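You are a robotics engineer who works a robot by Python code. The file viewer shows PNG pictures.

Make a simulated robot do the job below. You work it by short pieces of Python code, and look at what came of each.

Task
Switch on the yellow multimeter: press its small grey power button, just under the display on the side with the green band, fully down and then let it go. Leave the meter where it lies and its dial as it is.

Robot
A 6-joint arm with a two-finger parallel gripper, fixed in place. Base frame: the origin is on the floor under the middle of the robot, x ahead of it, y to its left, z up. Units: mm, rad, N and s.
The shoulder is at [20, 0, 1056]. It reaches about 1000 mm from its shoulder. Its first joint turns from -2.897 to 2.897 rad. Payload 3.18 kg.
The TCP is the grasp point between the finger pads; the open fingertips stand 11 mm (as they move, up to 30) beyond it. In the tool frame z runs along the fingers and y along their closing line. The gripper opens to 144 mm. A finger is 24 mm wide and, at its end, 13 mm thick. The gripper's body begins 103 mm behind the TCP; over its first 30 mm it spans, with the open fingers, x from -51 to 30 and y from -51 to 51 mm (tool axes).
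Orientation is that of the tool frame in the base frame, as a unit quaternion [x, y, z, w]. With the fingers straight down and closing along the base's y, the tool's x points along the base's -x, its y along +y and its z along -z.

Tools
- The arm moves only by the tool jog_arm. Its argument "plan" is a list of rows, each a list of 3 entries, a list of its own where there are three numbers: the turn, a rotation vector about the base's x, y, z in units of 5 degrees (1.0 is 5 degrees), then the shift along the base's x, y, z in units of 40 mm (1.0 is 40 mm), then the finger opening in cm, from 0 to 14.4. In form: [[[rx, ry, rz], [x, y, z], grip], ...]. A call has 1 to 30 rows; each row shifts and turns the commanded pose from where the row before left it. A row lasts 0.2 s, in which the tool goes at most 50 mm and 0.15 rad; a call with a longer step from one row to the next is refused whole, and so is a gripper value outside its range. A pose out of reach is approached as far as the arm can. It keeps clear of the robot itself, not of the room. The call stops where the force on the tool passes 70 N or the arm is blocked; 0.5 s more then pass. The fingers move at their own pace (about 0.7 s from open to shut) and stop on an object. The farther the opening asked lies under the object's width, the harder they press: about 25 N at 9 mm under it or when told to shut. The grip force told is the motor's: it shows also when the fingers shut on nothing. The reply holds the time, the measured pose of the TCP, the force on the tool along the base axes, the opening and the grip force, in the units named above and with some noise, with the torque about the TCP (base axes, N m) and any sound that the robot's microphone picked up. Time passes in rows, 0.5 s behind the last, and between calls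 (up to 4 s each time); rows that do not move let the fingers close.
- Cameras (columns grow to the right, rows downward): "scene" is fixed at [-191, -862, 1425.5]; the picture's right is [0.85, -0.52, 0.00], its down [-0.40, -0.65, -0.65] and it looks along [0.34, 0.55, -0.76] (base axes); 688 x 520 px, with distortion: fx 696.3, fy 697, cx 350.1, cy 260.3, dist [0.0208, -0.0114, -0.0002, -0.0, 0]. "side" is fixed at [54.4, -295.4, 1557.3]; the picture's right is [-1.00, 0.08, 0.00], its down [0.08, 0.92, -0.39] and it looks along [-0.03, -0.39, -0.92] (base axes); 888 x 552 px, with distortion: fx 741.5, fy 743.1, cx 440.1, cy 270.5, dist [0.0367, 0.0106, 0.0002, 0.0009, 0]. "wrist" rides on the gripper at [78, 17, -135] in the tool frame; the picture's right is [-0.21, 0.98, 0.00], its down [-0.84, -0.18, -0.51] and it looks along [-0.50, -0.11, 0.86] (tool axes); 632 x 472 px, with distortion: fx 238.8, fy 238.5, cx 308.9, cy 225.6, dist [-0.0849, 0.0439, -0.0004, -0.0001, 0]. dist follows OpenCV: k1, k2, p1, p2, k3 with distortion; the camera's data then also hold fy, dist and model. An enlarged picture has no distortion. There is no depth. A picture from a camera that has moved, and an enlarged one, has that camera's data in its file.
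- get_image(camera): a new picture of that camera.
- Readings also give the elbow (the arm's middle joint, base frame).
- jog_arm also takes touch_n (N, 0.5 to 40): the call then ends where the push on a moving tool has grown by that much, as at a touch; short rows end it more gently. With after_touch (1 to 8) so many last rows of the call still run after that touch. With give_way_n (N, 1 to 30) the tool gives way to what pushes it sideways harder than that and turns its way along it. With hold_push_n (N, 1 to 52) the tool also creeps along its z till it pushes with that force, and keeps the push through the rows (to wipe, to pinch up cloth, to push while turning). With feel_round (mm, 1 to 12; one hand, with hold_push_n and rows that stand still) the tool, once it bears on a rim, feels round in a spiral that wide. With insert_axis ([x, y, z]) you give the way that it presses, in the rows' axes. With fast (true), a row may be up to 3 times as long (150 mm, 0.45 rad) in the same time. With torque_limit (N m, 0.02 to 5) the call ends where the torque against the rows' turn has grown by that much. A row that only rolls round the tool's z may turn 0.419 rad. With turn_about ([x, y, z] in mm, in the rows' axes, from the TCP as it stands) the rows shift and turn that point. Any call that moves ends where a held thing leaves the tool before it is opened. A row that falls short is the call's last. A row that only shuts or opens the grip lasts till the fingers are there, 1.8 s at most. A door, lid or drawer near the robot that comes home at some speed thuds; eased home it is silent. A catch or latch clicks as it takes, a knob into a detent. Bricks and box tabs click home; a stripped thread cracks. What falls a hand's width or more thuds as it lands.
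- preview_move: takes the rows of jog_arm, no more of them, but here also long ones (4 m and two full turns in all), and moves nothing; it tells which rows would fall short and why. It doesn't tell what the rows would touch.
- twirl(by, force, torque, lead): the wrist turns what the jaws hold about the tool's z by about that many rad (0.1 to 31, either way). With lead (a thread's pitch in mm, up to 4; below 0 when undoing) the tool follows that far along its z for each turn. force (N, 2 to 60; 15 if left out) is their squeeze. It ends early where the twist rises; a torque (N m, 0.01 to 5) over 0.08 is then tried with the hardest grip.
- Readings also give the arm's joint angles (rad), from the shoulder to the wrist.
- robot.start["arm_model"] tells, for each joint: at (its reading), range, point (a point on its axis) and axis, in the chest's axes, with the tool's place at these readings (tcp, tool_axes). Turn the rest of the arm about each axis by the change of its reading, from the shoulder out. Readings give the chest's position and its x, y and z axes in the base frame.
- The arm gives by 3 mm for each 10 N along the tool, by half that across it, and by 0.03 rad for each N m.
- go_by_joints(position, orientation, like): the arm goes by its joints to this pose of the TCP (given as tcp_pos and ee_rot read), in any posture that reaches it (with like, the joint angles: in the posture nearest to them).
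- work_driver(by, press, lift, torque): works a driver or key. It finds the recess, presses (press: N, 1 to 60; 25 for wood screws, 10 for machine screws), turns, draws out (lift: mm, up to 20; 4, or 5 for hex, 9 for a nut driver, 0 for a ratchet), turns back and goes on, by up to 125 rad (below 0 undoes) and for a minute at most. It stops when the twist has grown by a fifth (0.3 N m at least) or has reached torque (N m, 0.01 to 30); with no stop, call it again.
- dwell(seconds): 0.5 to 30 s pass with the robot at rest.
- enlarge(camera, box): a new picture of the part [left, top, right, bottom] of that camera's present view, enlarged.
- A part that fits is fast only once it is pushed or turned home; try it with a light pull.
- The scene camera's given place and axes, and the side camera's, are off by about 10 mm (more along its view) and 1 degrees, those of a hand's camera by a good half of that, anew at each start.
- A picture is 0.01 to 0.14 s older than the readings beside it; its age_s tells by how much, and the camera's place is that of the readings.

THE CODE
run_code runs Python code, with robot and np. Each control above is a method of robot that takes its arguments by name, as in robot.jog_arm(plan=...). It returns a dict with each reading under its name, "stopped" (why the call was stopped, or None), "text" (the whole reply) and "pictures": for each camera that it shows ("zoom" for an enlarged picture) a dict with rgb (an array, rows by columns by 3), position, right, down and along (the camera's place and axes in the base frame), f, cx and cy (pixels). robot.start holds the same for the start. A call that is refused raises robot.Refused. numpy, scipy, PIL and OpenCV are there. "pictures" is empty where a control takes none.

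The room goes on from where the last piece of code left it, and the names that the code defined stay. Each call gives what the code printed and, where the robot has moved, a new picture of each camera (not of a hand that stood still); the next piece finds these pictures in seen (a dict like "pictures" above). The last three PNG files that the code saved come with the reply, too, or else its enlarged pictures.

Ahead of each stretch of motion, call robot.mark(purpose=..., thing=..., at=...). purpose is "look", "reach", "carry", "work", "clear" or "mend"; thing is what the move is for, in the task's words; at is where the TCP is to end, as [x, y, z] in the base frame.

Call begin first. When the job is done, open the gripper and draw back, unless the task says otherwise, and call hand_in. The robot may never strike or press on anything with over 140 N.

Request:
begin()

```text
The code runs in /workdir/runs/start0.
clock: 0.0
tcp_pos: [-24.7, -357.6, 952.4]
ee_rot: [0.0, 1.0, 0.0, 0.0]
force: [-0.2, 0.1, 0.2]
wrist_torque: [-0.01, 0.02, -0.02]
finger_gap: 143.7
finger_force: 0.1
joint angles: [1.696, 0.166, 0.0, 2.222, 0.0, 0.754, -1.696]
elbow: [7.8, -102.7, 1439.8]
chest position: [-0.2, -0.8, 1057.0]
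chest axes: [[1.0, 0.0, 0.0], [0.0, 1.0, 0.0], [0.0, 0.0, 1.0]]
at 0 s; pictures: scene, wrist, side
```

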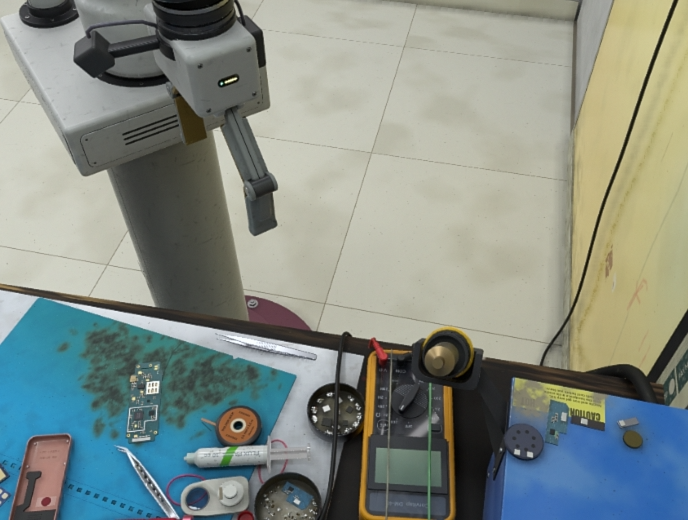

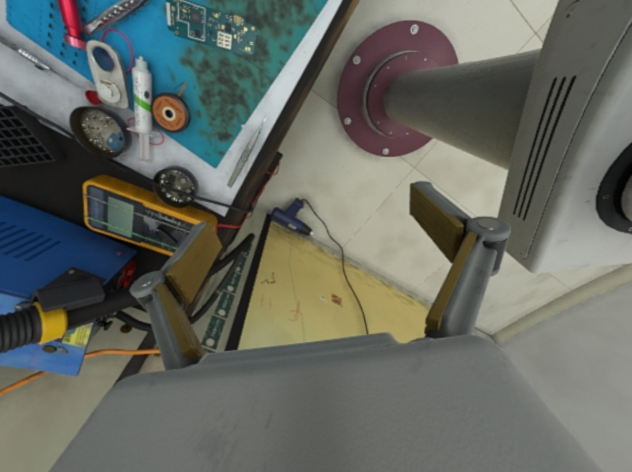

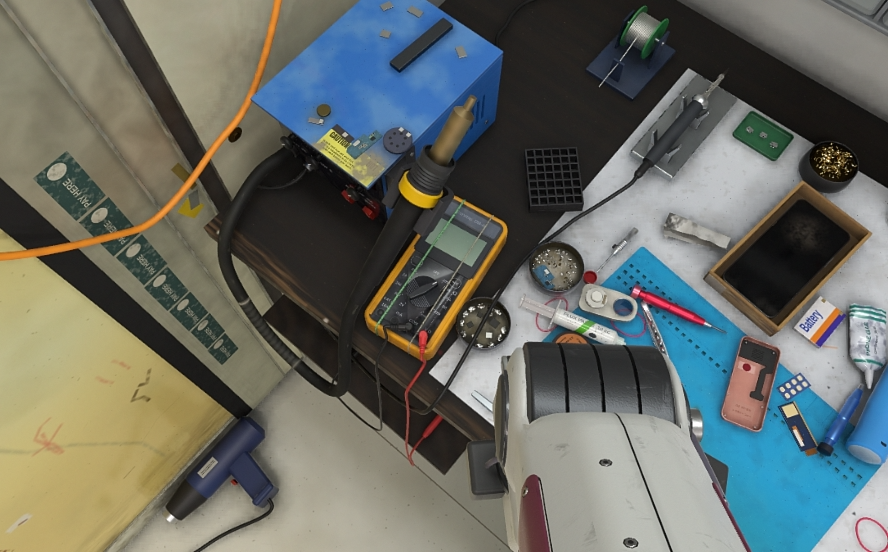

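```python
print(robot.start.keys())
print(robot.start['arm_model'])
for k,p in robot.start['pictures'].items():
    print(k,{a:b for a,b in p.items() if a!='rgb'})
from PIL import Image
z1=robot.enlarge(camera='scene',box=[340,320,500,520])
z2=robot.enlarge(camera='side',box=[350,180,530,370])
for i,z in enumerate([z1,z2]):
    p=z['pictures']['zoom']; print({a:b for a,b in p.items() if a!='rgb'},p['rgb'].shape)
    Image.fromarray(p['rgb']).save(f'z{i}.png')
```

```text
dict_keys(['stopped', 'text', 'clock', 'tcp_pos', 'ee_rot', 'force', 'wrist_torque', 'finger_gap', 'finger_force', 'joint angles', 'elbow', 'chest position', 'chest axes', 'pictures', 'arm_model'])
{'at': [1.69559, 0.16511, 0.0, 2.22215, -0.00017, 0.75416, -1.69559], 'range': [[-2.86234, 2.86234], [-1.46608, 2.05949], [0.0, 0.0], [0.03491, 2.56563], [-2.86234, 2.86234], [-2.00713, 0.95993], [-3.00197, 3.00197]], 'point': [[20.0, 0.0, -168.4], [20.0, 0.0, 0.0], [17.6, -19.3, 116.4], [7.2, -101.6, 381.8], [-5.4, -202.5, 329.6], [-24.9, -358.0, 162.8], [-24.9, -358.0, 92.8]], 'axis': [[0.0, 0.0, -1.0], [0.9922, -0.1245, 0.0], [0.0, 0.0, 0.0], [0.9922, -0.1245, 0.0], [-0.0853, -0.6795, -0.7287], [0.9922, -0.1244, -0.0001], [-0.0002, -0.0002, -1.0]], 'slides': [False, False, False, False, False, False, False], 'tcp': [-25.0, -358.1, -103.2], 'tool_axes': [[-1.0, -0.0001, 0.0002], [-0.0001, 1.0, -0.0002], [-0.0002, -0.0002, -1.0]]}
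scene {'position': array([-191. , -862. , 1425.5]), 'right': array([ 0.8516, -0.5242,  0.    ]), 'down': array([-0.3999, -0.6497, -0.6465]), 'along': array([ 0.3389,  0.5505, -0.763 ]), 'f': 696.3, 'cx': 350.1, 'cy': 260.3, 'fy': 697.0, 'dist': array([ 0.0208, -0.0114, -0.0002, -0.    ,  0.    ]), 'model': 'radial', 'age_s': 0.052}
wrist {'position': array([-101.4, -342.9, 1087.6]), 'right': array([2.084e-01, 9.780e-01, 3.000e-04]), 'down': array([ 0.8427, -0.1798,  0.5075]), 'along': array([ 0.4964, -0.1055, -0.8616]), 'f': 238.8, 'cx': 308.9, 'cy': 225.6, 'fy': 238.5, 'dist': array([-0.0849,  0.0439, -0.0004, -0.0001,  0.    ]), 'model': 'radial', 'age_s': 0.035}
side {'position': array([  54.4, -295.4, 1557.3]), 'right': array([-0.9965,  0.0833,  0.    ]), 'down': array([ 0.0768,  0.9177, -0.3898]), 'along': array([-0.0325, -0.3885, -0.9209]), 'f': 741.5, 'cx': 440.1, 'cy': 270.5, 'fy': 743.1, 'dist': array([0.0367, 0.0106, 0.0002, 0.0009, 0.    ]), 'model': 'radial', 'age_s': 0.042}
{'position': array([-191. , -862. , 1425.5]), 'right': array([ 0.8516, -0.5242,  0.    ]), 'down': array([-0.3999, -0.6497, -0.6465]), 'along': array([ 0.3389,  0.5505, -0.763 ]), 'f': 1803.5, 'cx': 163.0, 'cy': -154.3, 'age_s': 0.052} (516, 688, 3)
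{'position': array([  54.4, -295.4, 1557.3]), 'right': array([-0.9965,  0.0833,  0.    ]), 'down': array([ 0.0768,  0.9177, -0.3898]), 'along': array([-0.0325, -0.3885, -0.9209]), 'f': 2150.3, 'cx': 444.2, 'cy': 261.6, 'age_s': 0.042} (549, 888, 3)
at 0 s; pictures: z0.png, z1.png
```

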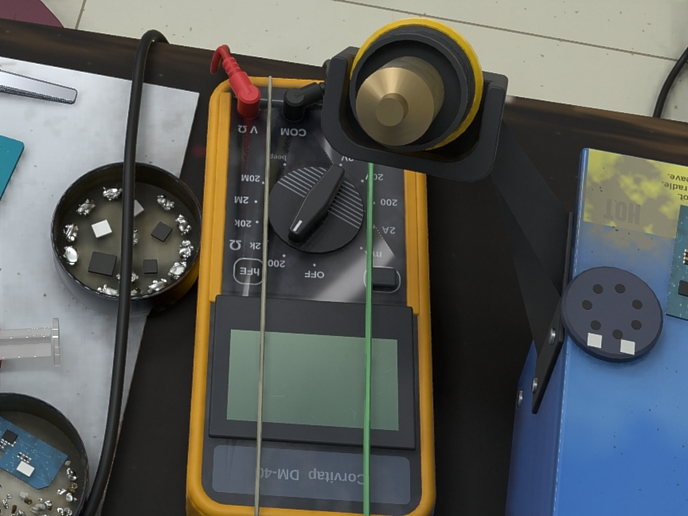

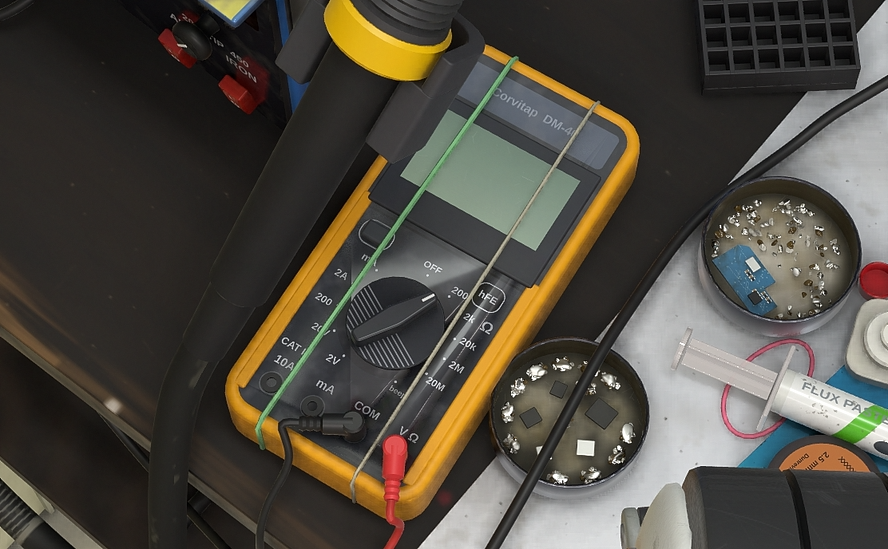

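```python
z3=robot.enlarge(camera='scene',box=[380,390,496,477])
z4=robot.enlarge(camera='side',box=[345,215,493,307])
for i,z in enumerate([z3,z4]):
    p=z['pictures']['zoom']; print({a:b for a,b in p.items() if a!='rgb'},p['rgb'].shape)
    Image.fromarray(p['rgb']).save(f'z{i+2}.png')
```

```text
{'position': array([-191. , -862. , 1425.5]), 'right': array([ 0.8516, -0.5242,  0.    ]), 'down': array([-0.3999, -0.6497, -0.6465]), 'along': array([ 0.3389,  0.5505, -0.763 ]), 'f': 4135.5, 'cx': -177.4, 'cy': -767.8, 'age_s': 0.052} (516, 688, 3)
{'position': array([  54.4, -295.4, 1557.3]), 'right': array([-0.9965,  0.0833,  0.    ]), 'down': array([ 0.0768,  0.9177, -0.3898]), 'along': array([-0.0325, -0.3885, -0.9209]), 'f': 4438.2, 'cx': 570.2, 'cy': 331.5, 'age_s': 0.042} (549, 888, 3)
at 0 s; pictures: z2.png, z3.png
```

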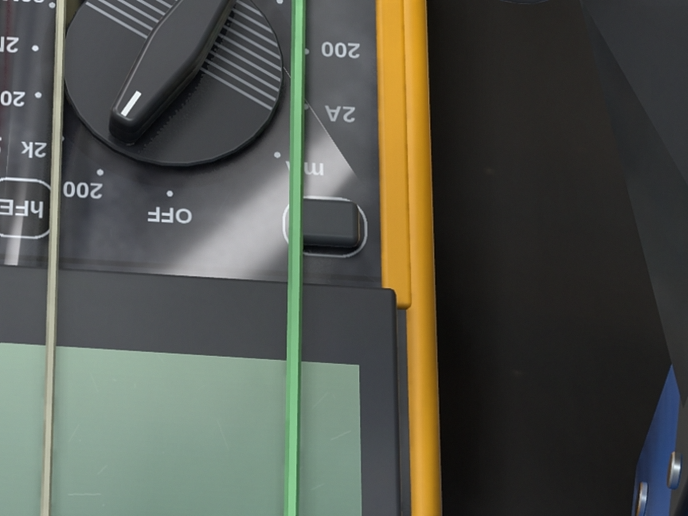

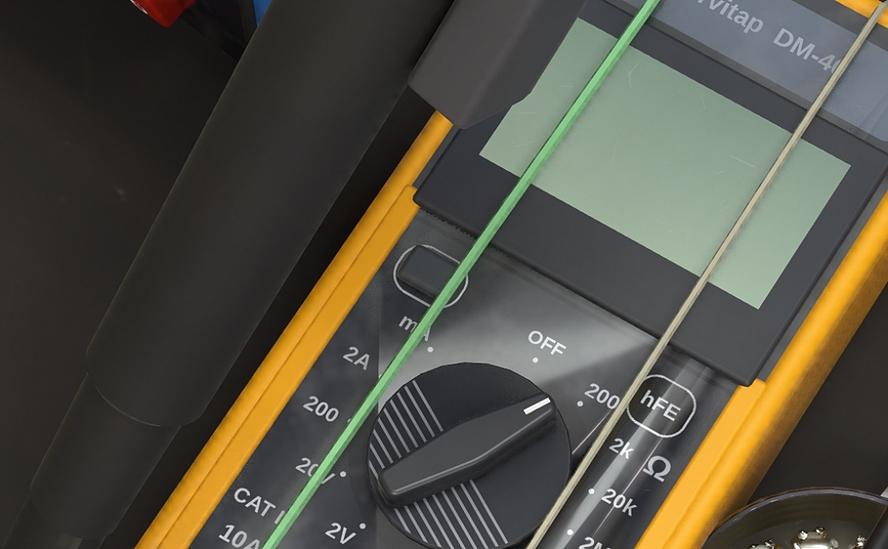

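```python
import cv2
def ray(p,uv):
    u,v=uv
    if 'dist' in p:
        K=np.array([[p['f'],0,p['cx']],[0,p.get('fy',p['f']),p['cy']],[0,0,1]])
        x,y=cv2.undistortPoints(np.array([[[u,v]]],float),K,np.array(p['dist']))[0,0]
    else:
        x=(u-p['cx'])/p['f']; y=(v-p['cy'])/p['f']
    d=x*np.array(p['right'])+y*np.array(p['down'])+np.array(p['along'])
    return np.array(p['position'],float),d/np.linalg.norm(d)
def tri(*rs):
    A=np.zeros((3,3));b=np.zeros(3)
    for o,d in rs:
        M=np.eye(3)-np.outer(d,d);A+=M;b+=M@o
    X=np.linalg.solve(A,b)
    return X,[round(float(np.linalg.norm(np.cross(X-o,d))),1) for o,d in rs]
def proj(p,X):
    X=np.atleast_2d(X)-np.array(p['position'])
    C=np.stack([X@p['right'],X@p['down'],X@p['along']],1)
    K=np.array([[p['f'],0,p['cx']],[0,p.get('fy',p['f']),p['cy']],[0,0,1]])
    return cv2.projectPoints(C,np.zeros(3),np.zeros(3),K,np.array(p.get('dist',np.zeros(5)),float))[0][:,0]
P=lambda z:z['pictures']['zoom']
Z1,Z2,Z3,Z4=map(P,(z1,z2,z3,z4))
S0=robot.start['pictures']
np.set_printoptions(precision=1,suppress=True)
f={'button':((Z3,(327,219)),(Z4,(430,268))),
'OFFdot':((Z3,(170,193)),(Z4,(535,360))),
'mAdot':((Z3,(277,155)),(Z4,(430,350))),
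'200dot':((Z3,(100,172)),(Z4,(580,404))),
'lcd_a':((Z3,(359,364)),(Z4,(480,154))),
'dialmark':((Z3,(131,103)),(Z4,(537,406))),
'lcd_b':((Z1,(231,330)),(Z2,(536,250))),
'lcd_c':((Z1,(227,420)),(Z2,(579,181))),
'lcd_d':((Z1,(399,431)),(Z2,(448,110))),
'nozzle':((Z1,(391,106)),(S0['side'],(471,101))),
'redplug':((Z1,(247,97)),(Z2,(395,445))),
'disk':((Z1,(612,312)),(S0['side'],(397,139))),
'whitechip':((Z1,(101,228)),(Z2,(586,447))),
}
for k,v in f.items():
    print(k,*tri(*[ray(*a) for a in v]))
z5=robot.enlarge(camera='side',box=[300,70,540,280])
z6=robot.enlarge(camera='wrist',box=[0,150,260,380])
z7=robot.enlarge(camera='scene',box=[390,310,550,490])
for i,z in enumerate([z5,z6,z7]):
    Image.fromarray(P(z)['rgb']).save(f'z{i+4}.png')
```

```text
button [  51.1 -633.1  790.6] [1.7, 1.7]
OFFdot [  32.7 -614.2  787.2] [1.8, 1.8]
mAdot [  52.2 -617.8  787.2] [1.8, 1.8]
200dot [  24.9 -604.7  787. ] [1.9, 1.9]
lcd_a [  40.2 -656.5  790. ] [1.4, 1.4]
dialmark [  33.2 -600.8  797. ] [1.9, 1.9]
lcd_b [ -10.3 -620.6  789.1] [1.7, 1.7]
lcd_c [ -30.3 -649.   788.3] [1.8, 1.8]
lcd_d [  19.6 -684.8  788.6] [0.8, 0.8]
nozzle [  -5.7 -677.8 1020.5] [1.4, 1.4]
redplug [  49.3 -542.5  797.8] [2.9, 2.9]
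disk [  62. -721.  903.] [1.7, 1.7]
whitechip [ -23.8 -546.7  764.9] [2.4, 2.4]
at 0 s; pictures: z4.png, z5.png, z6.png
```

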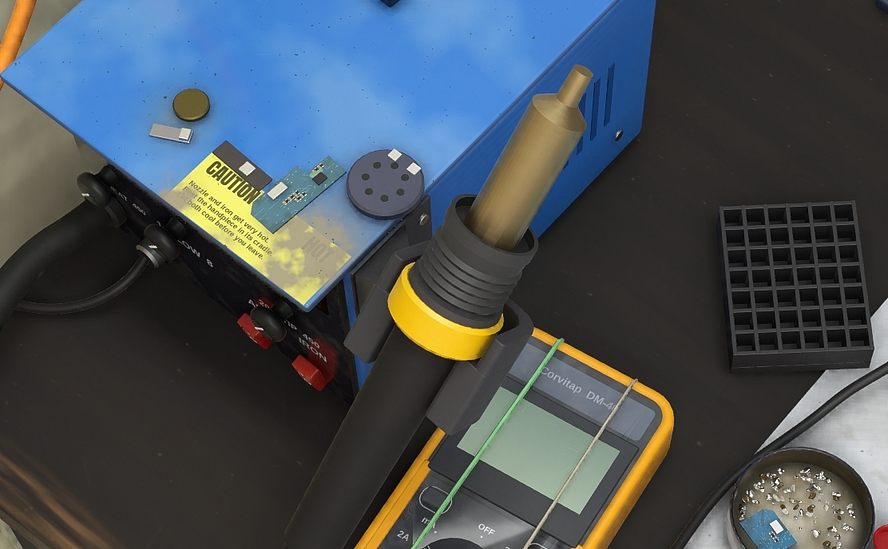

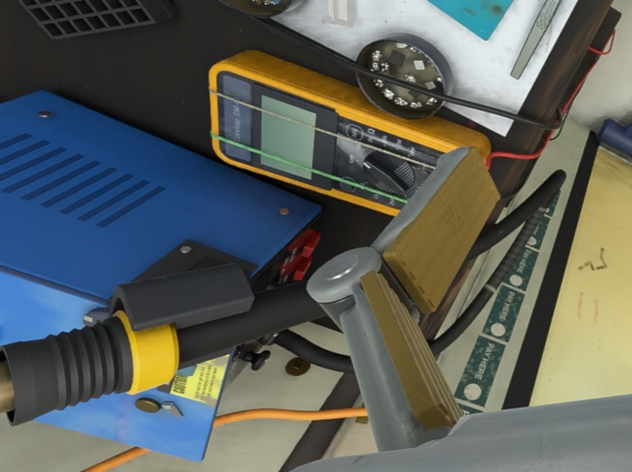

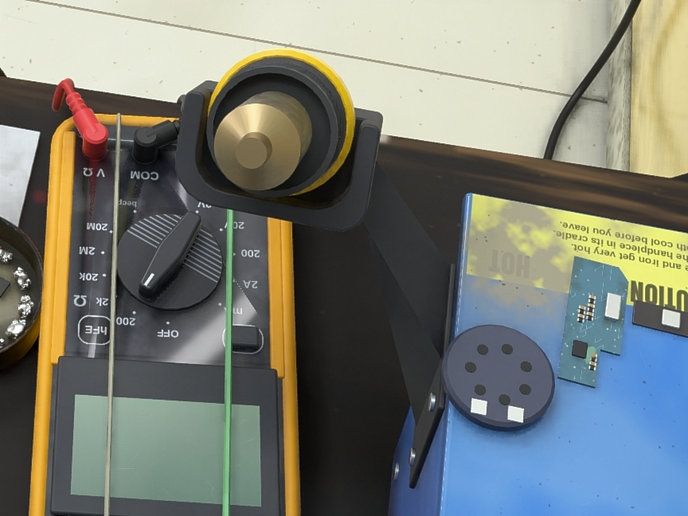

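```python
Z5,Z6,Z7=map(P,(z5,z6,z7))
f={'ring':((Z7,(280,122)),(Z5,(445,312)),(Z6,(148,352))),
'nozzle':((Z7,(252,152)),(Z5,(582,72))),
'button3':((Z3,(327,219)),(Z4,(430,268)),(Z6,(347,185))),
'button_sw':((Z3,(327,219)),(Z6,(347,185))),
'lcd_a':((Z3,(359,364)),(Z4,(480,154)),(Z6,(311,180))),
'lcd_b':((Z1,(231,330)),(Z2,(536,250)),(Z6,(316,113))),
'lcd_c':((Z1,(227,420)),(Z2,(579,181)),(Z6,(262,95))),
'lcd_d':((Z1,(399,431)),(Z2,(448,110)),(Z6,(261,163))),
'station_corner':((Z7,(467,194)),(Z5,(307,308)),(Z6,(236,347))),
'cradle_top_tipL':((Z7,(193,88)),(Z5,(473,375))),
'coin':((S0['scene'],(632,438)),(Z5,(191,104)),(Z6,(148,405))),
}
for k,v in f.items():
    print(k,*tri(*[ray(*a) for a in v]))
print(tri(ray(Z5,(452,437)),ray(Z6,(242,265))))
print(tri(ray(Z5,(427,415)),ray(Z6,(252,307))))
print(tri(ray(Z5,(533,320)),ray(Z6,(116,287)),ray(Z7,(183,190))))
z8=robot.enlarge(camera='side',box=[200,130,560,460])
z9=robot.enlarge(camera='wrist',box=[0,230,160,370])
z10=robot.enlarge(camera='scene',box=[60,0,380,250])
for i,z in enumerate([z8,z9,z10]):
    Image.fromarray(P(z)['rgb']).save(f'z{i+7}.png')
```

```text
ring [  42.7 -638.9  938.1] [1.8, 2.7, 1.4]
nozzle [  -7.4 -679.8 1022.2] [1.6, 1.6]
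button3 [  50.1 -633.2  786.7] [2.1, 3.4, 3.5]
button_sw [  48.4 -631.7  787. ] [2.2, 2.2]
lcd_a [  39.2 -656.7  787.2] [1.6, 2.8, 2.9]
lcd_b [ -11.2 -620.5  786.5] [1.4, 3.0, 2.6]
lcd_c [ -31.3 -649.   786.2] [1.4, 3.0, 2.5]
lcd_d [  18.3 -685.1  786.2] [1.7, 2.2, 3.2]
station_corner [  95.1 -669.6  893.4] [2.3, 3.0, 3.1]
cradle_top_tipL [  32.5 -614.4  935.2] [4.0, 4.0]
coin [ 136.6 -765.7  897. ] [3.9, 3.2, 5.7]
(array([  39.7, -621.2,  885. ]), [6.5, 6.5])
(array([  53.4, -618.2,  902.6]), [0.3, 0.3])
(array([   9.8, -638.5,  927.6]), [3.4, 2.4, 2.1])
at 0 s; pictures: z7.png, z8.png, z9.png
```

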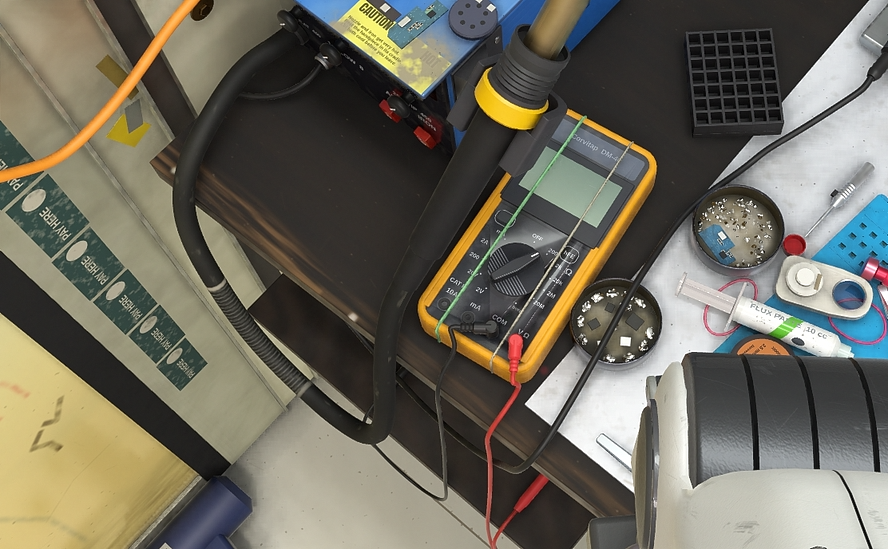

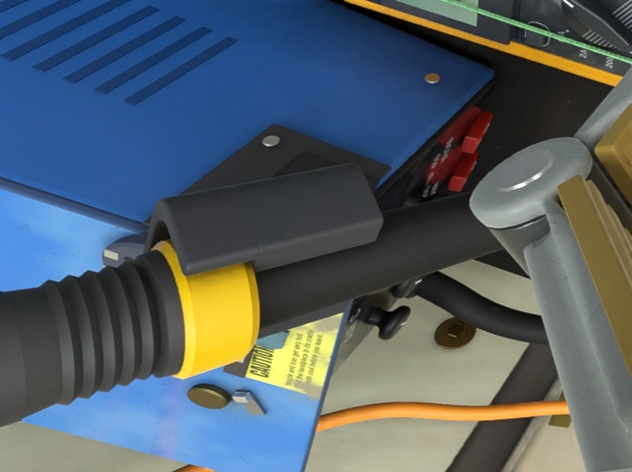

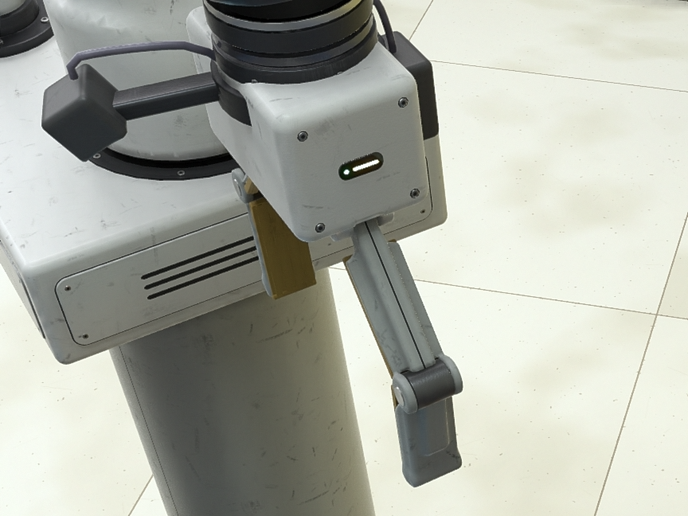

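```python
w0m=robot.enlarge(camera='wrist',box=[85,172,190,251])
w0l=robot.enlarge(camera='wrist',box=[125,212,255,312])
w0r=robot.enlarge(camera='wrist',box=[395,172,525,272])
for i,z in enumerate([w0m,w0l,w0r]):
    Image.fromarray(P(z)['rgb']).resize((1264,944),Image.LANCZOS).save(f'w0_{i}.png'); print({a:b for a,b in P(z).items() if a!='rgb'},P(z)['rgb'].shape)
print(w0m['text'])
```

```text
{'position': array([-101.4, -342.9, 1087.6]), 'right': array([0.2, 1. , 0. ]), 'down': array([ 0.8, -0.2,  0.5]), 'along': array([ 0.5, -0.1, -0.9]), 'f': 1345.1, 'cx': 1314.8, 'cy': 318.2, 'age_s': 0.035} (472, 632, 3)
{'position': array([-101.4, -342.9, 1087.6]), 'right': array([0.2, 1. , 0. ]), 'down': array([ 0.8, -0.2,  0.5]), 'along': array([ 0.5, -0.1, -0.9]), 'f': 1082.7, 'cx': 872.6, 'cy': 63.7, 'age_s': 0.035} (472, 632, 3)
{'position': array([-101.4, -342.9, 1087.6]), 'right': array([0.2, 1. , 0. ]), 'down': array([ 0.8, -0.2,  0.5]), 'along': array([ 0.5, -0.1, -0.9]), 'f': 1079.1, 'cx': -390.2, 'cy': 252.6, 'age_s': 0.035} (472, 632, 3)
5.63 times; it has an f, cx and cy of its own
at 0 s; pictures: w0_0.png, w0_1.png, w0_2.png
```

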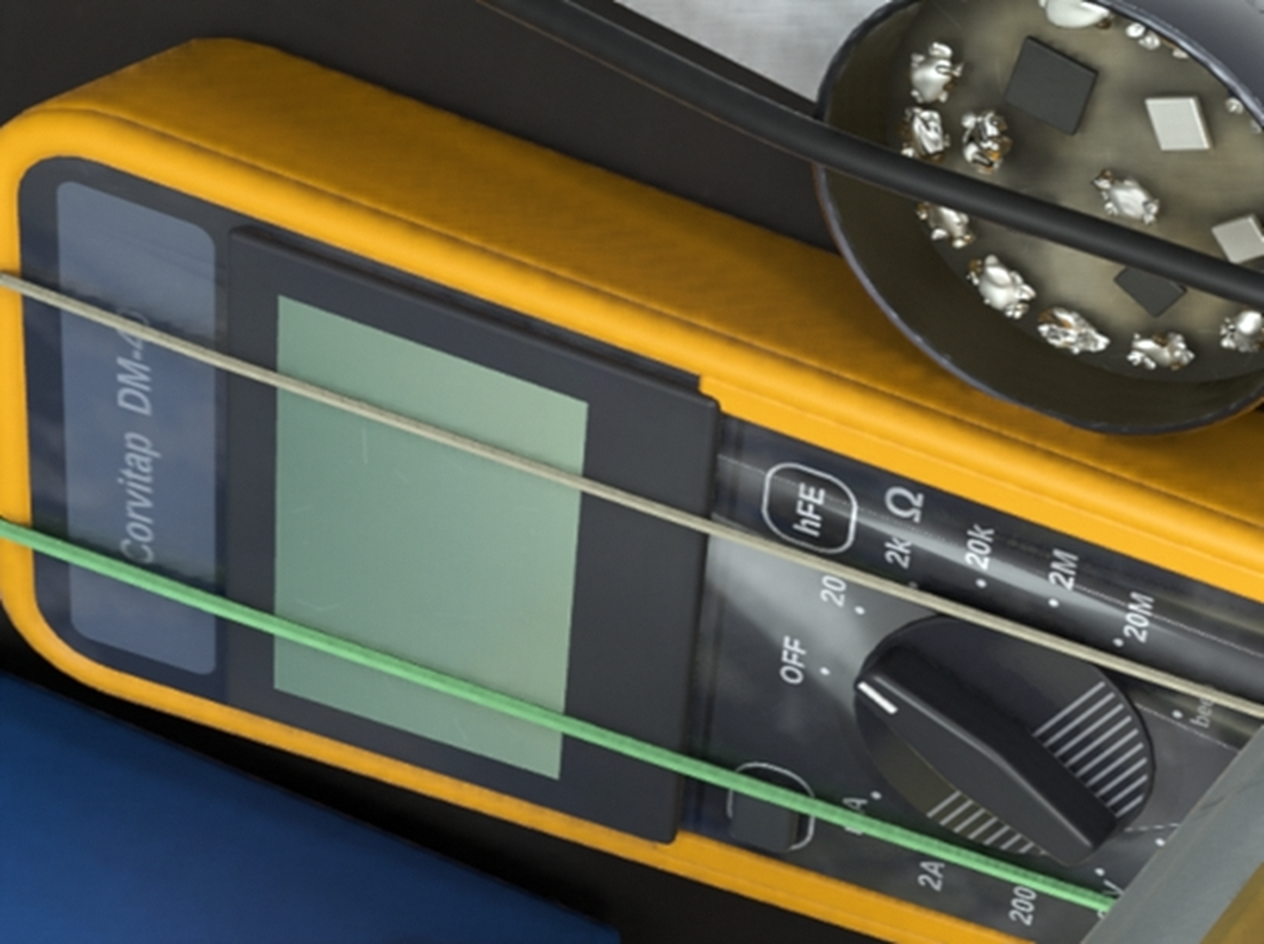

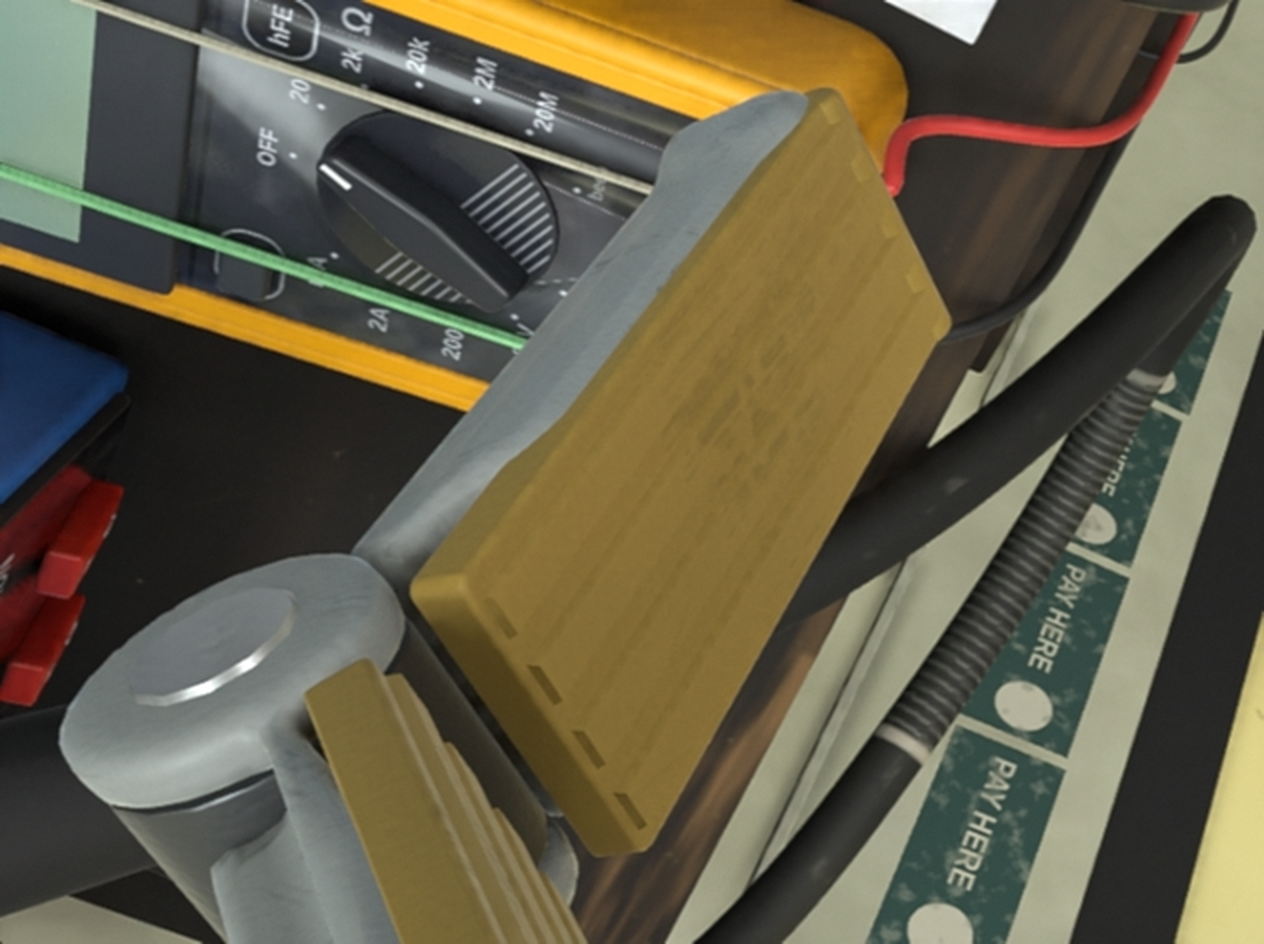

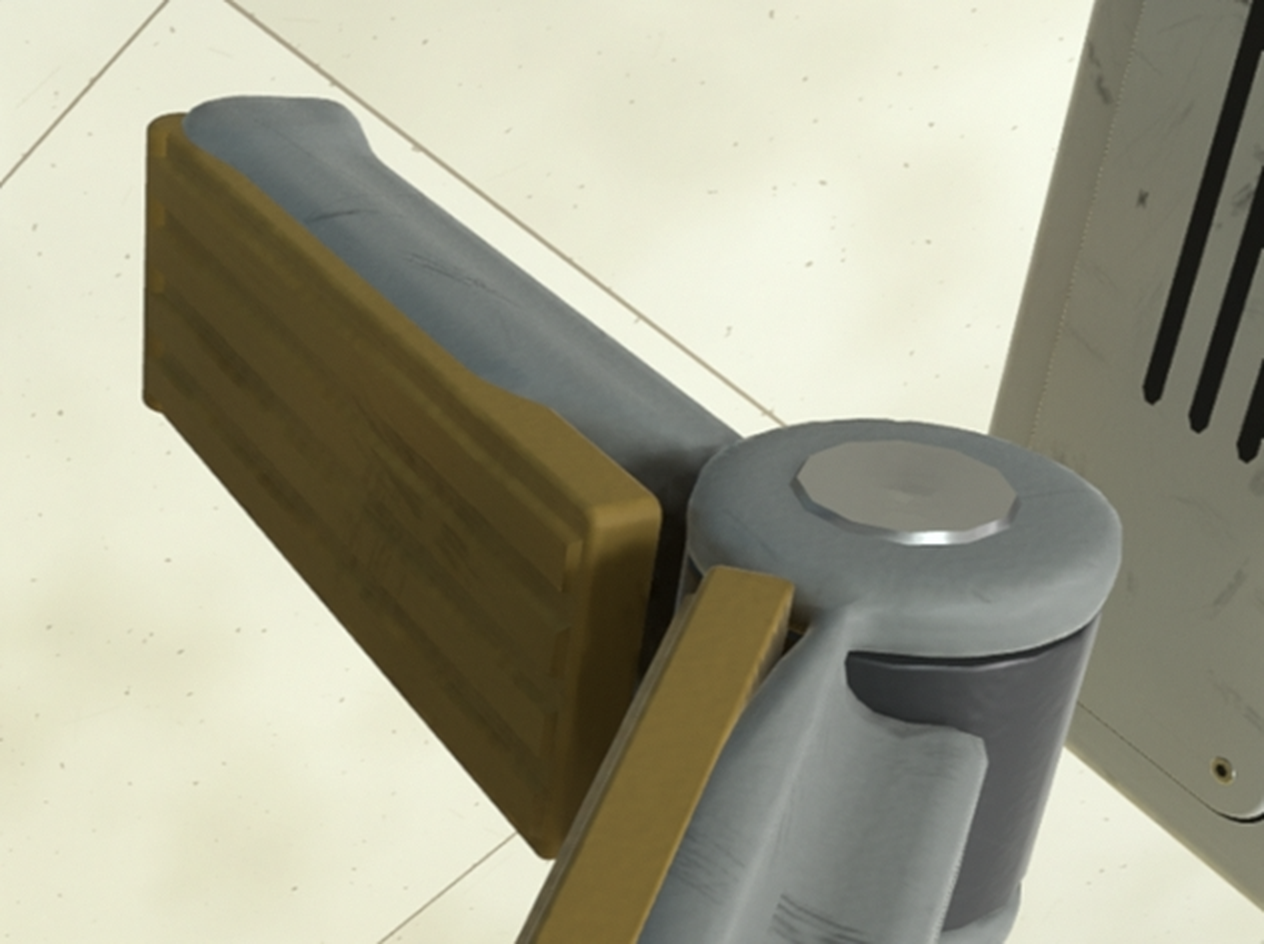

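```python
from scipy.spatial.transform import Rotation as R
from scipy.optimize import least_squares
W0m,W0l,W0r=map(P,(w0m,w0l,w0r)); Z8,Z9,Z10=map(P,(z8,z9,z10))
h=lambda u,v:((u+.5)/2-.5,(v+.5)/2-.5)
T0=(np.array(robot.start['tcp_pos']),R.from_quat(robot.start['ee_rot']).as_matrix())
obs={
'OFFdot':[('scene',Z3,(170,193)),('side',Z4,(535,360)),('wrist',W0m,h(825,671))],
'mAdot':[('scene',Z3,(277,155)),('side',Z4,(430,350)),('wrist',W0m,h(876,795))],
'200dot':[('scene',Z3,(100,172)),('side',Z4,(580,404)),('wrist',W0m,h(859,610))],
'20kdot':[('scene',Z3,(38,95)),('side',Z4,(591,491)),('wrist',W0m,h(981,583))],
'2Mdot':[('scene',Z3,(35,48)),('side',Z4,(571,532)),('wrist',W0m,h(1053,602))],
'lcd_a':[('scene',Z3,(359,364)),('side',Z4,(480,154)),('wrist',W0m,h(559,779))],
'lcd_b':[('scene',Z1,(231,330)),('side',Z4,(759,308)),('wrist',W0m,h(588,404))],
'lcd_c':[('scene',Z1,(227,420)),('side',Z4,(850,166)),('wrist',W0m,h(279,295))],
'lcd_d':[('scene',Z1,(399,431)),('side',Z4,(578,17)),('wrist',W0m,h(274,688))],
'dialmark':[('scene',Z3,(131,103)),('side',Z4,(537,406)),('wrist',W0m,h(877,697))],
'button':[('scene',Z3,(325,217)),('side',Z4,(432,268)),('wrist',W0m,h(765,815))],
'whitechip':[('scene',Z1,(101,228)),('side',Z2,(586,447)),('wrist',W0m,h(1176,124))],
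'station_corner':[('scene',Z7,(467,194)),('side',Z5,(307,308)),('wrist',Z6,(236,347))],
'coin':[('scene',S0['scene'],(632,438)),('side',Z5,(191,104)),('wrist',Z9,(208,397))],
'ring':[('scene',Z7,(280,122)),('side',Z5,(445,312)),('wrist',Z6,(148,352))],
'nozzle':[('scene',Z7,(252,152)),('side',Z5,(582,72))],
}
weak={'ring':8,'station_corner':5,'button':3,'coin':2,'nozzle':3}
def corr(p,c):
    q=dict(p); M=np.stack([p['right'],p['down'],p['along']],1)
    M2=M@R.from_rotvec(c[3:]).as_matrix()
    q['position']=np.array(p['position'])+M@c[:3]; q['right'],q['down'],q['along']=M2.T
    return q
g=71.85
known=[('wrist',W0l,h(832,86),T0[0]+T0[1]@[11.5,-g,11]),('wrist',W0l,h(953,325),T0[0]+T0[1]@[-11.5,-g,11]),
       ('wrist',W0r,h(146,116),T0[0]+T0[1]@[11.5,g,11]),('wrist',W0r,h(142,403),T0[0]+T0[1]@[-11.5,g,11]),
       ('scene',Z10,(273,298),T0[0]+T0[1]@[11.5,g,11]),('scene',Z10,(316,284),T0[0]+T0[1]@[-11.5,g,11])]
for c,p,uv,X in known: print(c,np.array(uv),proj(p,X))
cams=['scene','side','wrist']
def BA(obs,known,ks=0.7):
    names=list(obs)
    x0=np.concatenate([np.zeros(18)]+[tri(*[ray(p,uv) for c,p,uv in obs[n]])[0] for n in names])
    def res(x):
        C={c:x[6*i:6*i+6]*[1,1,1,.001,.001,.001] for i,c in enumerate(cams)}
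        r=[]
        for c in cams:
            s=.55 if c=='wrist' else 1
            r+=list(C[c][:3]/(s*np.array([6,6,10])))+list(C[c][3:]/(s*.012))
        for i,n in enumerate(names):
            X=x[18+3*i:21+3*i]
            for c,p,uv in obs[n]:
                o,d=ray(corr(p,C[c]),uv); r+=list(np.cross(X-o,d)/(.3*weak.get(n,1)))
        for c,p,uv,X in known:
            o,d=ray(corr(p,C[c]),uv); r+=list(np.cross(X-o,d)/(ks if c=='wrist' else 1.2))
        return np.array(r)
    s=least_squares(res,x0)
    C={c:s.x[6*i:6*i+6]*[1,1,1,.001,.001,.001] for i,c in enumerate(cams)}
    return C,{n:s.x[18+3*i:21+3*i] for i,n in enumerate(names)},s
C,X,s=BA(obs,known)
print(s.cost,s.x[:18].reshape(3,6))
a=X['lcd_b']-X['lcd_c']+X['lcd_a']-X['lcd_d'];a[2]=0;a/=np.linalg.norm(a);b=np.array([a[1],-a[0],0]);ez=np.array([0,0,1.])
Mf=np.stack([a,b,ez]);B=X['button'];print(a.tolist(),b.tolist())
for n in X: print(n,X[n],Mf@(X[n]-B))
def line(*ls):
    A=[];c_=[]
    for c,p,u1,u2 in ls:
        o,d1=ray(corr(p,C[c]),u1);o,d2=ray(corr(p,C[c]),u2);n=np.cross(d1,d2);n/=np.linalg.norm(n);A.append(n);c_.append(n@o)
    A.append(a);c_.append(a@B)
    return Mf@(np.linalg.lstsq(np.array(A),np.array(c_),rcond=None)[0]-B)
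print('band',line(('scene',Z3,(299,0),(291,515)),('side',Z4,(652,0),(268,548)),('wrist',W0m,h(0,528),h(1110,903))))
def onz(c,p,uv,z):
    o,d=ray(corr(p,C[c]),uv);return Mf@(o+d*(z-o[2])/d[2]-B)
zf=X['mAdot'][2]
print('outline',[onz('scene',Z3,uv,zf) for uv in [(283,226),(367,230),(325,257),(325,198)]])
print('btn base',[onz('scene',Z3,uv,zf) for uv in [(358,248),(305,246)]])
for dz in (2,3,4): print('btn top',dz,[onz('scene',Z3,uv,zf+dz) for uv in [(358,201),(358,238)]],[onz('side',Z4,uv,zf+dz) for uv in [(398,274),(418,243)]],[onz('wrist',W0m,h(*uv),zf+dz) for uv in [(795,855),(728,838)]])
print('bezel',onz('scene',Z3,(395,289),X['lcd_a'][2]))
```

```text
wrist [415.8  42.8] [[412.9  39.8]]
wrist [476.2 162.2] [[471.3 158.7]]
wrist [72.8 57.8] [[101.8  43.4]]
wrist [ 70.8 201.2] [[ 99.1 185.7]]
scene [273 298] [[280.  296.4]]
scene [316 284] [[321.3 281.2]]
10.95715374640315 [[-1.6  2.3  4.   1.8  2.3 17.7]
 [ 2.8  2.3 -0.3  0.9  4.8 -1. ]
 [ 1.2 -1.  -5.9  0.5  2.7 -5.4]]
[0.5924886708778936, 0.8055787825416874, 0.0] [0.8055787825416874, -0.5924886708778936, 0.0]
OFFdot [  27.6 -612.8  787. ] [  4.3 -25.7  -2.5]
mAdot [  47.1 -616.7  786.7] [12.7 -7.7 -2.8]
200dot [  20.  -603.3  787.1] [  7.4 -37.5  -2.4]
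20kdot [  19.4 -585.7  787.1] [ 21.3 -48.3  -2.5]
2Mdot [  23.9 -577.9  787.1] [ 30.2 -49.3  -2.4]
lcd_a [  34.8 -655.1  789.3] [-25.5   5.2  -0.2]
lcd_b [ -15.  -618.7  789.6] [-25.7 -56.5   0.1]
lcd_c [ -35.5 -646.8  789.6] [-60.5 -56.4   0. ]
lcd_d [  14.  -683.3  789.3] [-60.5   5.1  -0.2]
dialmark [  28.3 -599.6  796.8] [ 15.4 -32.9   7.3]
button [  45.8 -631.5  789.5] [0. 0. 0.]
whitechip [ -28.1 -544.8  766.2] [  26.1 -110.8  -23.4]
station_corner [  91.3 -668.7  894.6] [ -3.   58.7 105.1]
coin [ 132.1 -764.4  898.3] [-55.9 148.3 108.8]
ring [  39.2 -638.   939.7] [ -9.1  -1.4 150.2]
nozzle [ -11.7 -679.3 1020.9] [-72.5 -18.  231.4]
band [ 0.  -4.8 -0.7]
outline [array([-0.4, -6.8, -2.8]), array([-0.2,  7.2, -2.8]), array([-5.6,  0.2, -2.8]), array([ 5.2,  0.3, -2.8])]
btn base [array([-3.6,  5.6, -2.8]), array([-3.8, -3.1, -2.8])]
btn top 2 [array([ 3.9,  5.6, -0.8]), array([-2.8,  5.5, -0.8])] [array([ 3.5,  5.3, -0.8]), array([-3.9,  5.5, -0.8])] [array([ 4.5,  5.5, -0.8]), array([-4.2,  6.4, -0.8])]
btn top 3 [array([3.4, 5.5, 0.2]), array([-3.3,  5.4,  0.2])] [array([3.9, 5. , 0.2]), array([-3.5,  5.3,  0.2])] [array([4.9, 4.6, 0.2]), array([-3.7,  5.4,  0.2])]
btn top 4 [array([2.9, 5.4, 1.2]), array([-3.8,  5.3,  1.2])] [array([4.2, 4.8, 1.2]), array([-3.1,  5. ,  1.2])] [array([5.4, 3.6, 1.2]), array([-3.2,  4.4,  1.2])]
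bezel [-11.9  11.3  -0.2]
at 0 s; pictures: none, as the robot has not moved
```

```python
def pt(*o): 
    Xx,e=tri(*[ray(corr(p,C[c]),uv) for c,p,uv in o]); return Mf@(Xx-B),e
print('cradle top tip',pt(('scene',Z7,(187,95)),('wrist',Z9,(180,250)),('side',Z5,(482,385))))
print('cradle top tip in',pt(('scene',Z7,(207,82)),('wrist',Z9,(186,275)),('side',Z5,(460,360))))
print('cradle bot tip in',pt(('wrist',Z9,(378,240)),('side',Z4,(409,83))))
print('cradle bot tip out',pt(('wrist',Z9,(383,214)),('side',Z4,(462,128))))
print('cradle bot back',pt(('wrist',Z9,(360,166)),('side',Z4,(528,95))))
print('cradle top back',pt(('wrist',Z9,(163,199)),('side',Z5,(532,325)),('scene',Z7,(177,175))))
print('cable',line(('scene',Z1,(135,120),(122,330)),('side',Z2,(660,265),(540,465)),('wrist',W0m,h(800,135),h(1260,285))))
def orient(th,az,rho):
    e=-b*np.cos(az)+a*np.sin(az)
    z=-(e*np.sin(th)+ez*np.cos(th)); x=e*np.cos(th)-ez*np.sin(th); y=np.cross(z,x)
    return np.stack([x,y,z],1)@R.from_rotvec([0,0,rho]).as_matrix()
u=X['nozzle']-X['ring'];L=np.linalg.norm(u);u/=L
v1=np.cross(u,ez);v1/=np.linalg.norm(v1);v2=np.cross(u,v1)
O=[]
for t in np.arange(-170,L+1,4):
    r=14 if t<-5 else 22 if t<10 else 19 if t<45 else 12 if t<88 else 5
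    for ph in np.linspace(0,2*np.pi,24,endpoint=False): O.append(X['ring']+t*u+r*(np.cos(ph)*v1+np.sin(ph)*v2))
for t in np.arange(-45,6,5):
    for s1 in (-28,28):
        for s2 in np.arange(-8,28,5): O.append(X['ring']+t*u+s1*v1+s2*v2)
for da in np.arange(-190,1,10):
    for dz in np.arange(-140,1,10): O.append(X['station_corner']+da*a+dz*ez)
O=np.array(O)
im=Z8['rgb'].copy()
for q in proj(corr(Z8,C['side']),O): cv2.circle(im,(int(q[0]),int(q[1])),0,(255,0,255),-1)
Image.fromarray(im).save('model.png')
boxes={'tip':([-12,-14,-25],[12,14,30]),'link':([-16,-40,-103],[16,40,-20]),'body':([-30,-51,-190],[30,51,-103]),'box':([-51,-51,-190],[-30,51,-103]),'cam':([55,-10,-165],[103,42,-120]),'wrist':([-60,-70,-330],[60,70,-190])}
def clear(p,M):
    Q=(O-p)@M
    return {k:round(float(np.linalg.norm(np.maximum(np.maximum(np.array(lo)-Q,Q-np.array(hi)),0),axis=1).min())) for k,(lo,hi) in boxes.items()}
corner=np.array([11.,-11.5,29.5])
d=np.radians
for th in (40,45,48):
  for az in (-20,-10,0,10):
    for rho in (15,25):
        M=orient(d(th),d(az),d(rho));p=B-M@corner-3*ez
        print(th,az,rho,'gdown',np.round(-M[2],2).tolist(),clear(p,M),'camz',round((p+M@[78,17,-135])[2]))
```

```text
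cradle top tip (array([ -1.8, -29.3, 149.9]), [1.4, 9.0, 9.5])
cradle top tip in (array([ -1. , -21.6, 154.2]), [1.4, 6.8, 7.5])
cradle bot tip in (array([ 18.7, -10.5, 123.1]), [0.5, 0.5])
cradle bot tip out (array([ 19.4, -21.6, 120.9]), [0.2, 0.2])
cradle bot back (array([  3.4, -24.2, 108. ]), [0.3, 0.3])
cradle top back (array([-25.3, -30.2, 141.3]), [1.0, 1.1, 0.8])
cable [  0.  -99.3  -9.4]
40 -20 15 gdown [0.62, -0.17, 0.77] {'tip': 36, 'link': 15, 'body': 17, 'box': 0, 'cam': 101, 'wrist': 48} camz 876
40 -20 25 gdown [0.58, -0.27, 0.77] {'tip': 35, 'link': 10, 'body': 15, 'box': 0, 'cam': 98, 'wrist': 50} camz 881
40 -10 15 gdown [0.62, -0.17, 0.77] {'tip': 33, 'link': 14, 'body': 20, 'box': 1, 'cam': 102, 'wrist': 59} camz 876
40 -10 25 gdown [0.58, -0.27, 0.77] {'tip': 33, 'link': 10, 'body': 19, 'box': 1, 'cam': 98, 'wrist': 60} camz 881
40 0 15 gdown [0.62, -0.17, 0.77] {'tip': 30, 'link': 8, 'body': 23, 'box': 7, 'cam': 102, 'wrist': 68} camz 876
40 0 25 gdown [0.58, -0.27, 0.77] {'tip': 31, 'link': 6, 'body': 19, 'box': 4, 'cam': 98, 'wrist': 67} camz 881
40 10 15 gdown [0.62, -0.17, 0.77] {'tip': 27, 'link': 3, 'body': 22, 'box': 8, 'cam': 102, 'wrist': 73} camz 876
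40 10 25 gdown [0.58, -0.27, 0.77] {'tip': 28, 'link': 2, 'body': 18, 'box': 3, 'cam': 95, 'wrist': 73} camz 881
45 -20 15 gdown [0.68, -0.18, 0.71] {'tip': 39, 'link': 23, 'body': 28, 'box': 10, 'cam': 111, 'wrist': 67} camz 862
45 -20 25 gdown [0.64, -0.3, 0.71] {'tip': 39, 'link': 17, 'body': 26, 'box': 8, 'cam': 107, 'wrist': 68} camz 868
45 -10 15 gdown [0.68, -0.18, 0.71] {'tip': 36, 'link': 19, 'body': 31, 'box': 14, 'cam': 111, 'wrist': 77} camz 862
45 -10 25 gdown [0.64, -0.3, 0.71] {'tip': 37, 'link': 15, 'body': 29, 'box': 13, 'cam': 107, 'wrist': 76} camz 868
45 0 15 gdown [0.68, -0.18, 0.71] {'tip': 33, 'link': 12, 'body': 34, 'box': 18, 'cam': 111, 'wrist': 83} camz 862
45 0 25 gdown [0.64, -0.3, 0.71] {'tip': 34, 'link': 10, 'body': 31, 'box': 16, 'cam': 107, 'wrist': 82} camz 868
45 10 15 gdown [0.68, -0.18, 0.71] {'tip': 30, 'link': 6, 'body': 33, 'box': 20, 'cam': 111, 'wrist': 88} camz 862
45 10 25 gdown [0.64, -0.3, 0.71] {'tip': 31, 'link': 6, 'body': 28, 'box': 15, 'cam': 105, 'wrist': 87} camz 868
48 -20 15 gdown [0.72, -0.19, 0.67] {'tip': 40, 'link': 27, 'body': 35, 'box': 17, 'cam': 117, 'wrist': 79} camz 854
48 -20 25 gdown [0.67, -0.31, 0.67] {'tip': 40, 'link': 21, 'body': 32, 'box': 15, 'cam': 112, 'wrist': 79} camz 860
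48 -10 15 gdown [0.72, -0.19, 0.67] {'tip': 38, 'link': 22, 'body': 38, 'box': 21, 'cam': 116, 'wrist': 87} camz 854
48 -10 25 gdown [0.67, -0.31, 0.67] {'tip': 39, 'link': 18, 'body': 36, 'box': 20, 'cam': 112, 'wrist': 85} camz 860
48 0 15 gdown [0.72, -0.19, 0.67] {'tip': 35, 'link': 15, 'body': 41, 'box': 26, 'cam': 116, 'wrist': 92} camz 854
48 0 25 gdown [0.67, -0.31, 0.67] {'tip': 36, 'link': 12, 'body': 37, 'box': 23, 'cam': 112, 'wrist': 91} camz 860
48 10 15 gdown [0.72, -0.19, 0.67] {'tip': 32, 'link': 9, 'body': 40, 'box': 26, 'cam': 117, 'wrist': 95} camz 854
48 10 25 gdown [0.67, -0.31, 0.67] {'tip': 33, 'link': 8, 'body': 34, 'box': 22, 'cam': 111, 'wrist': 94} camz 860
at 0 s; pictures: model.png
```

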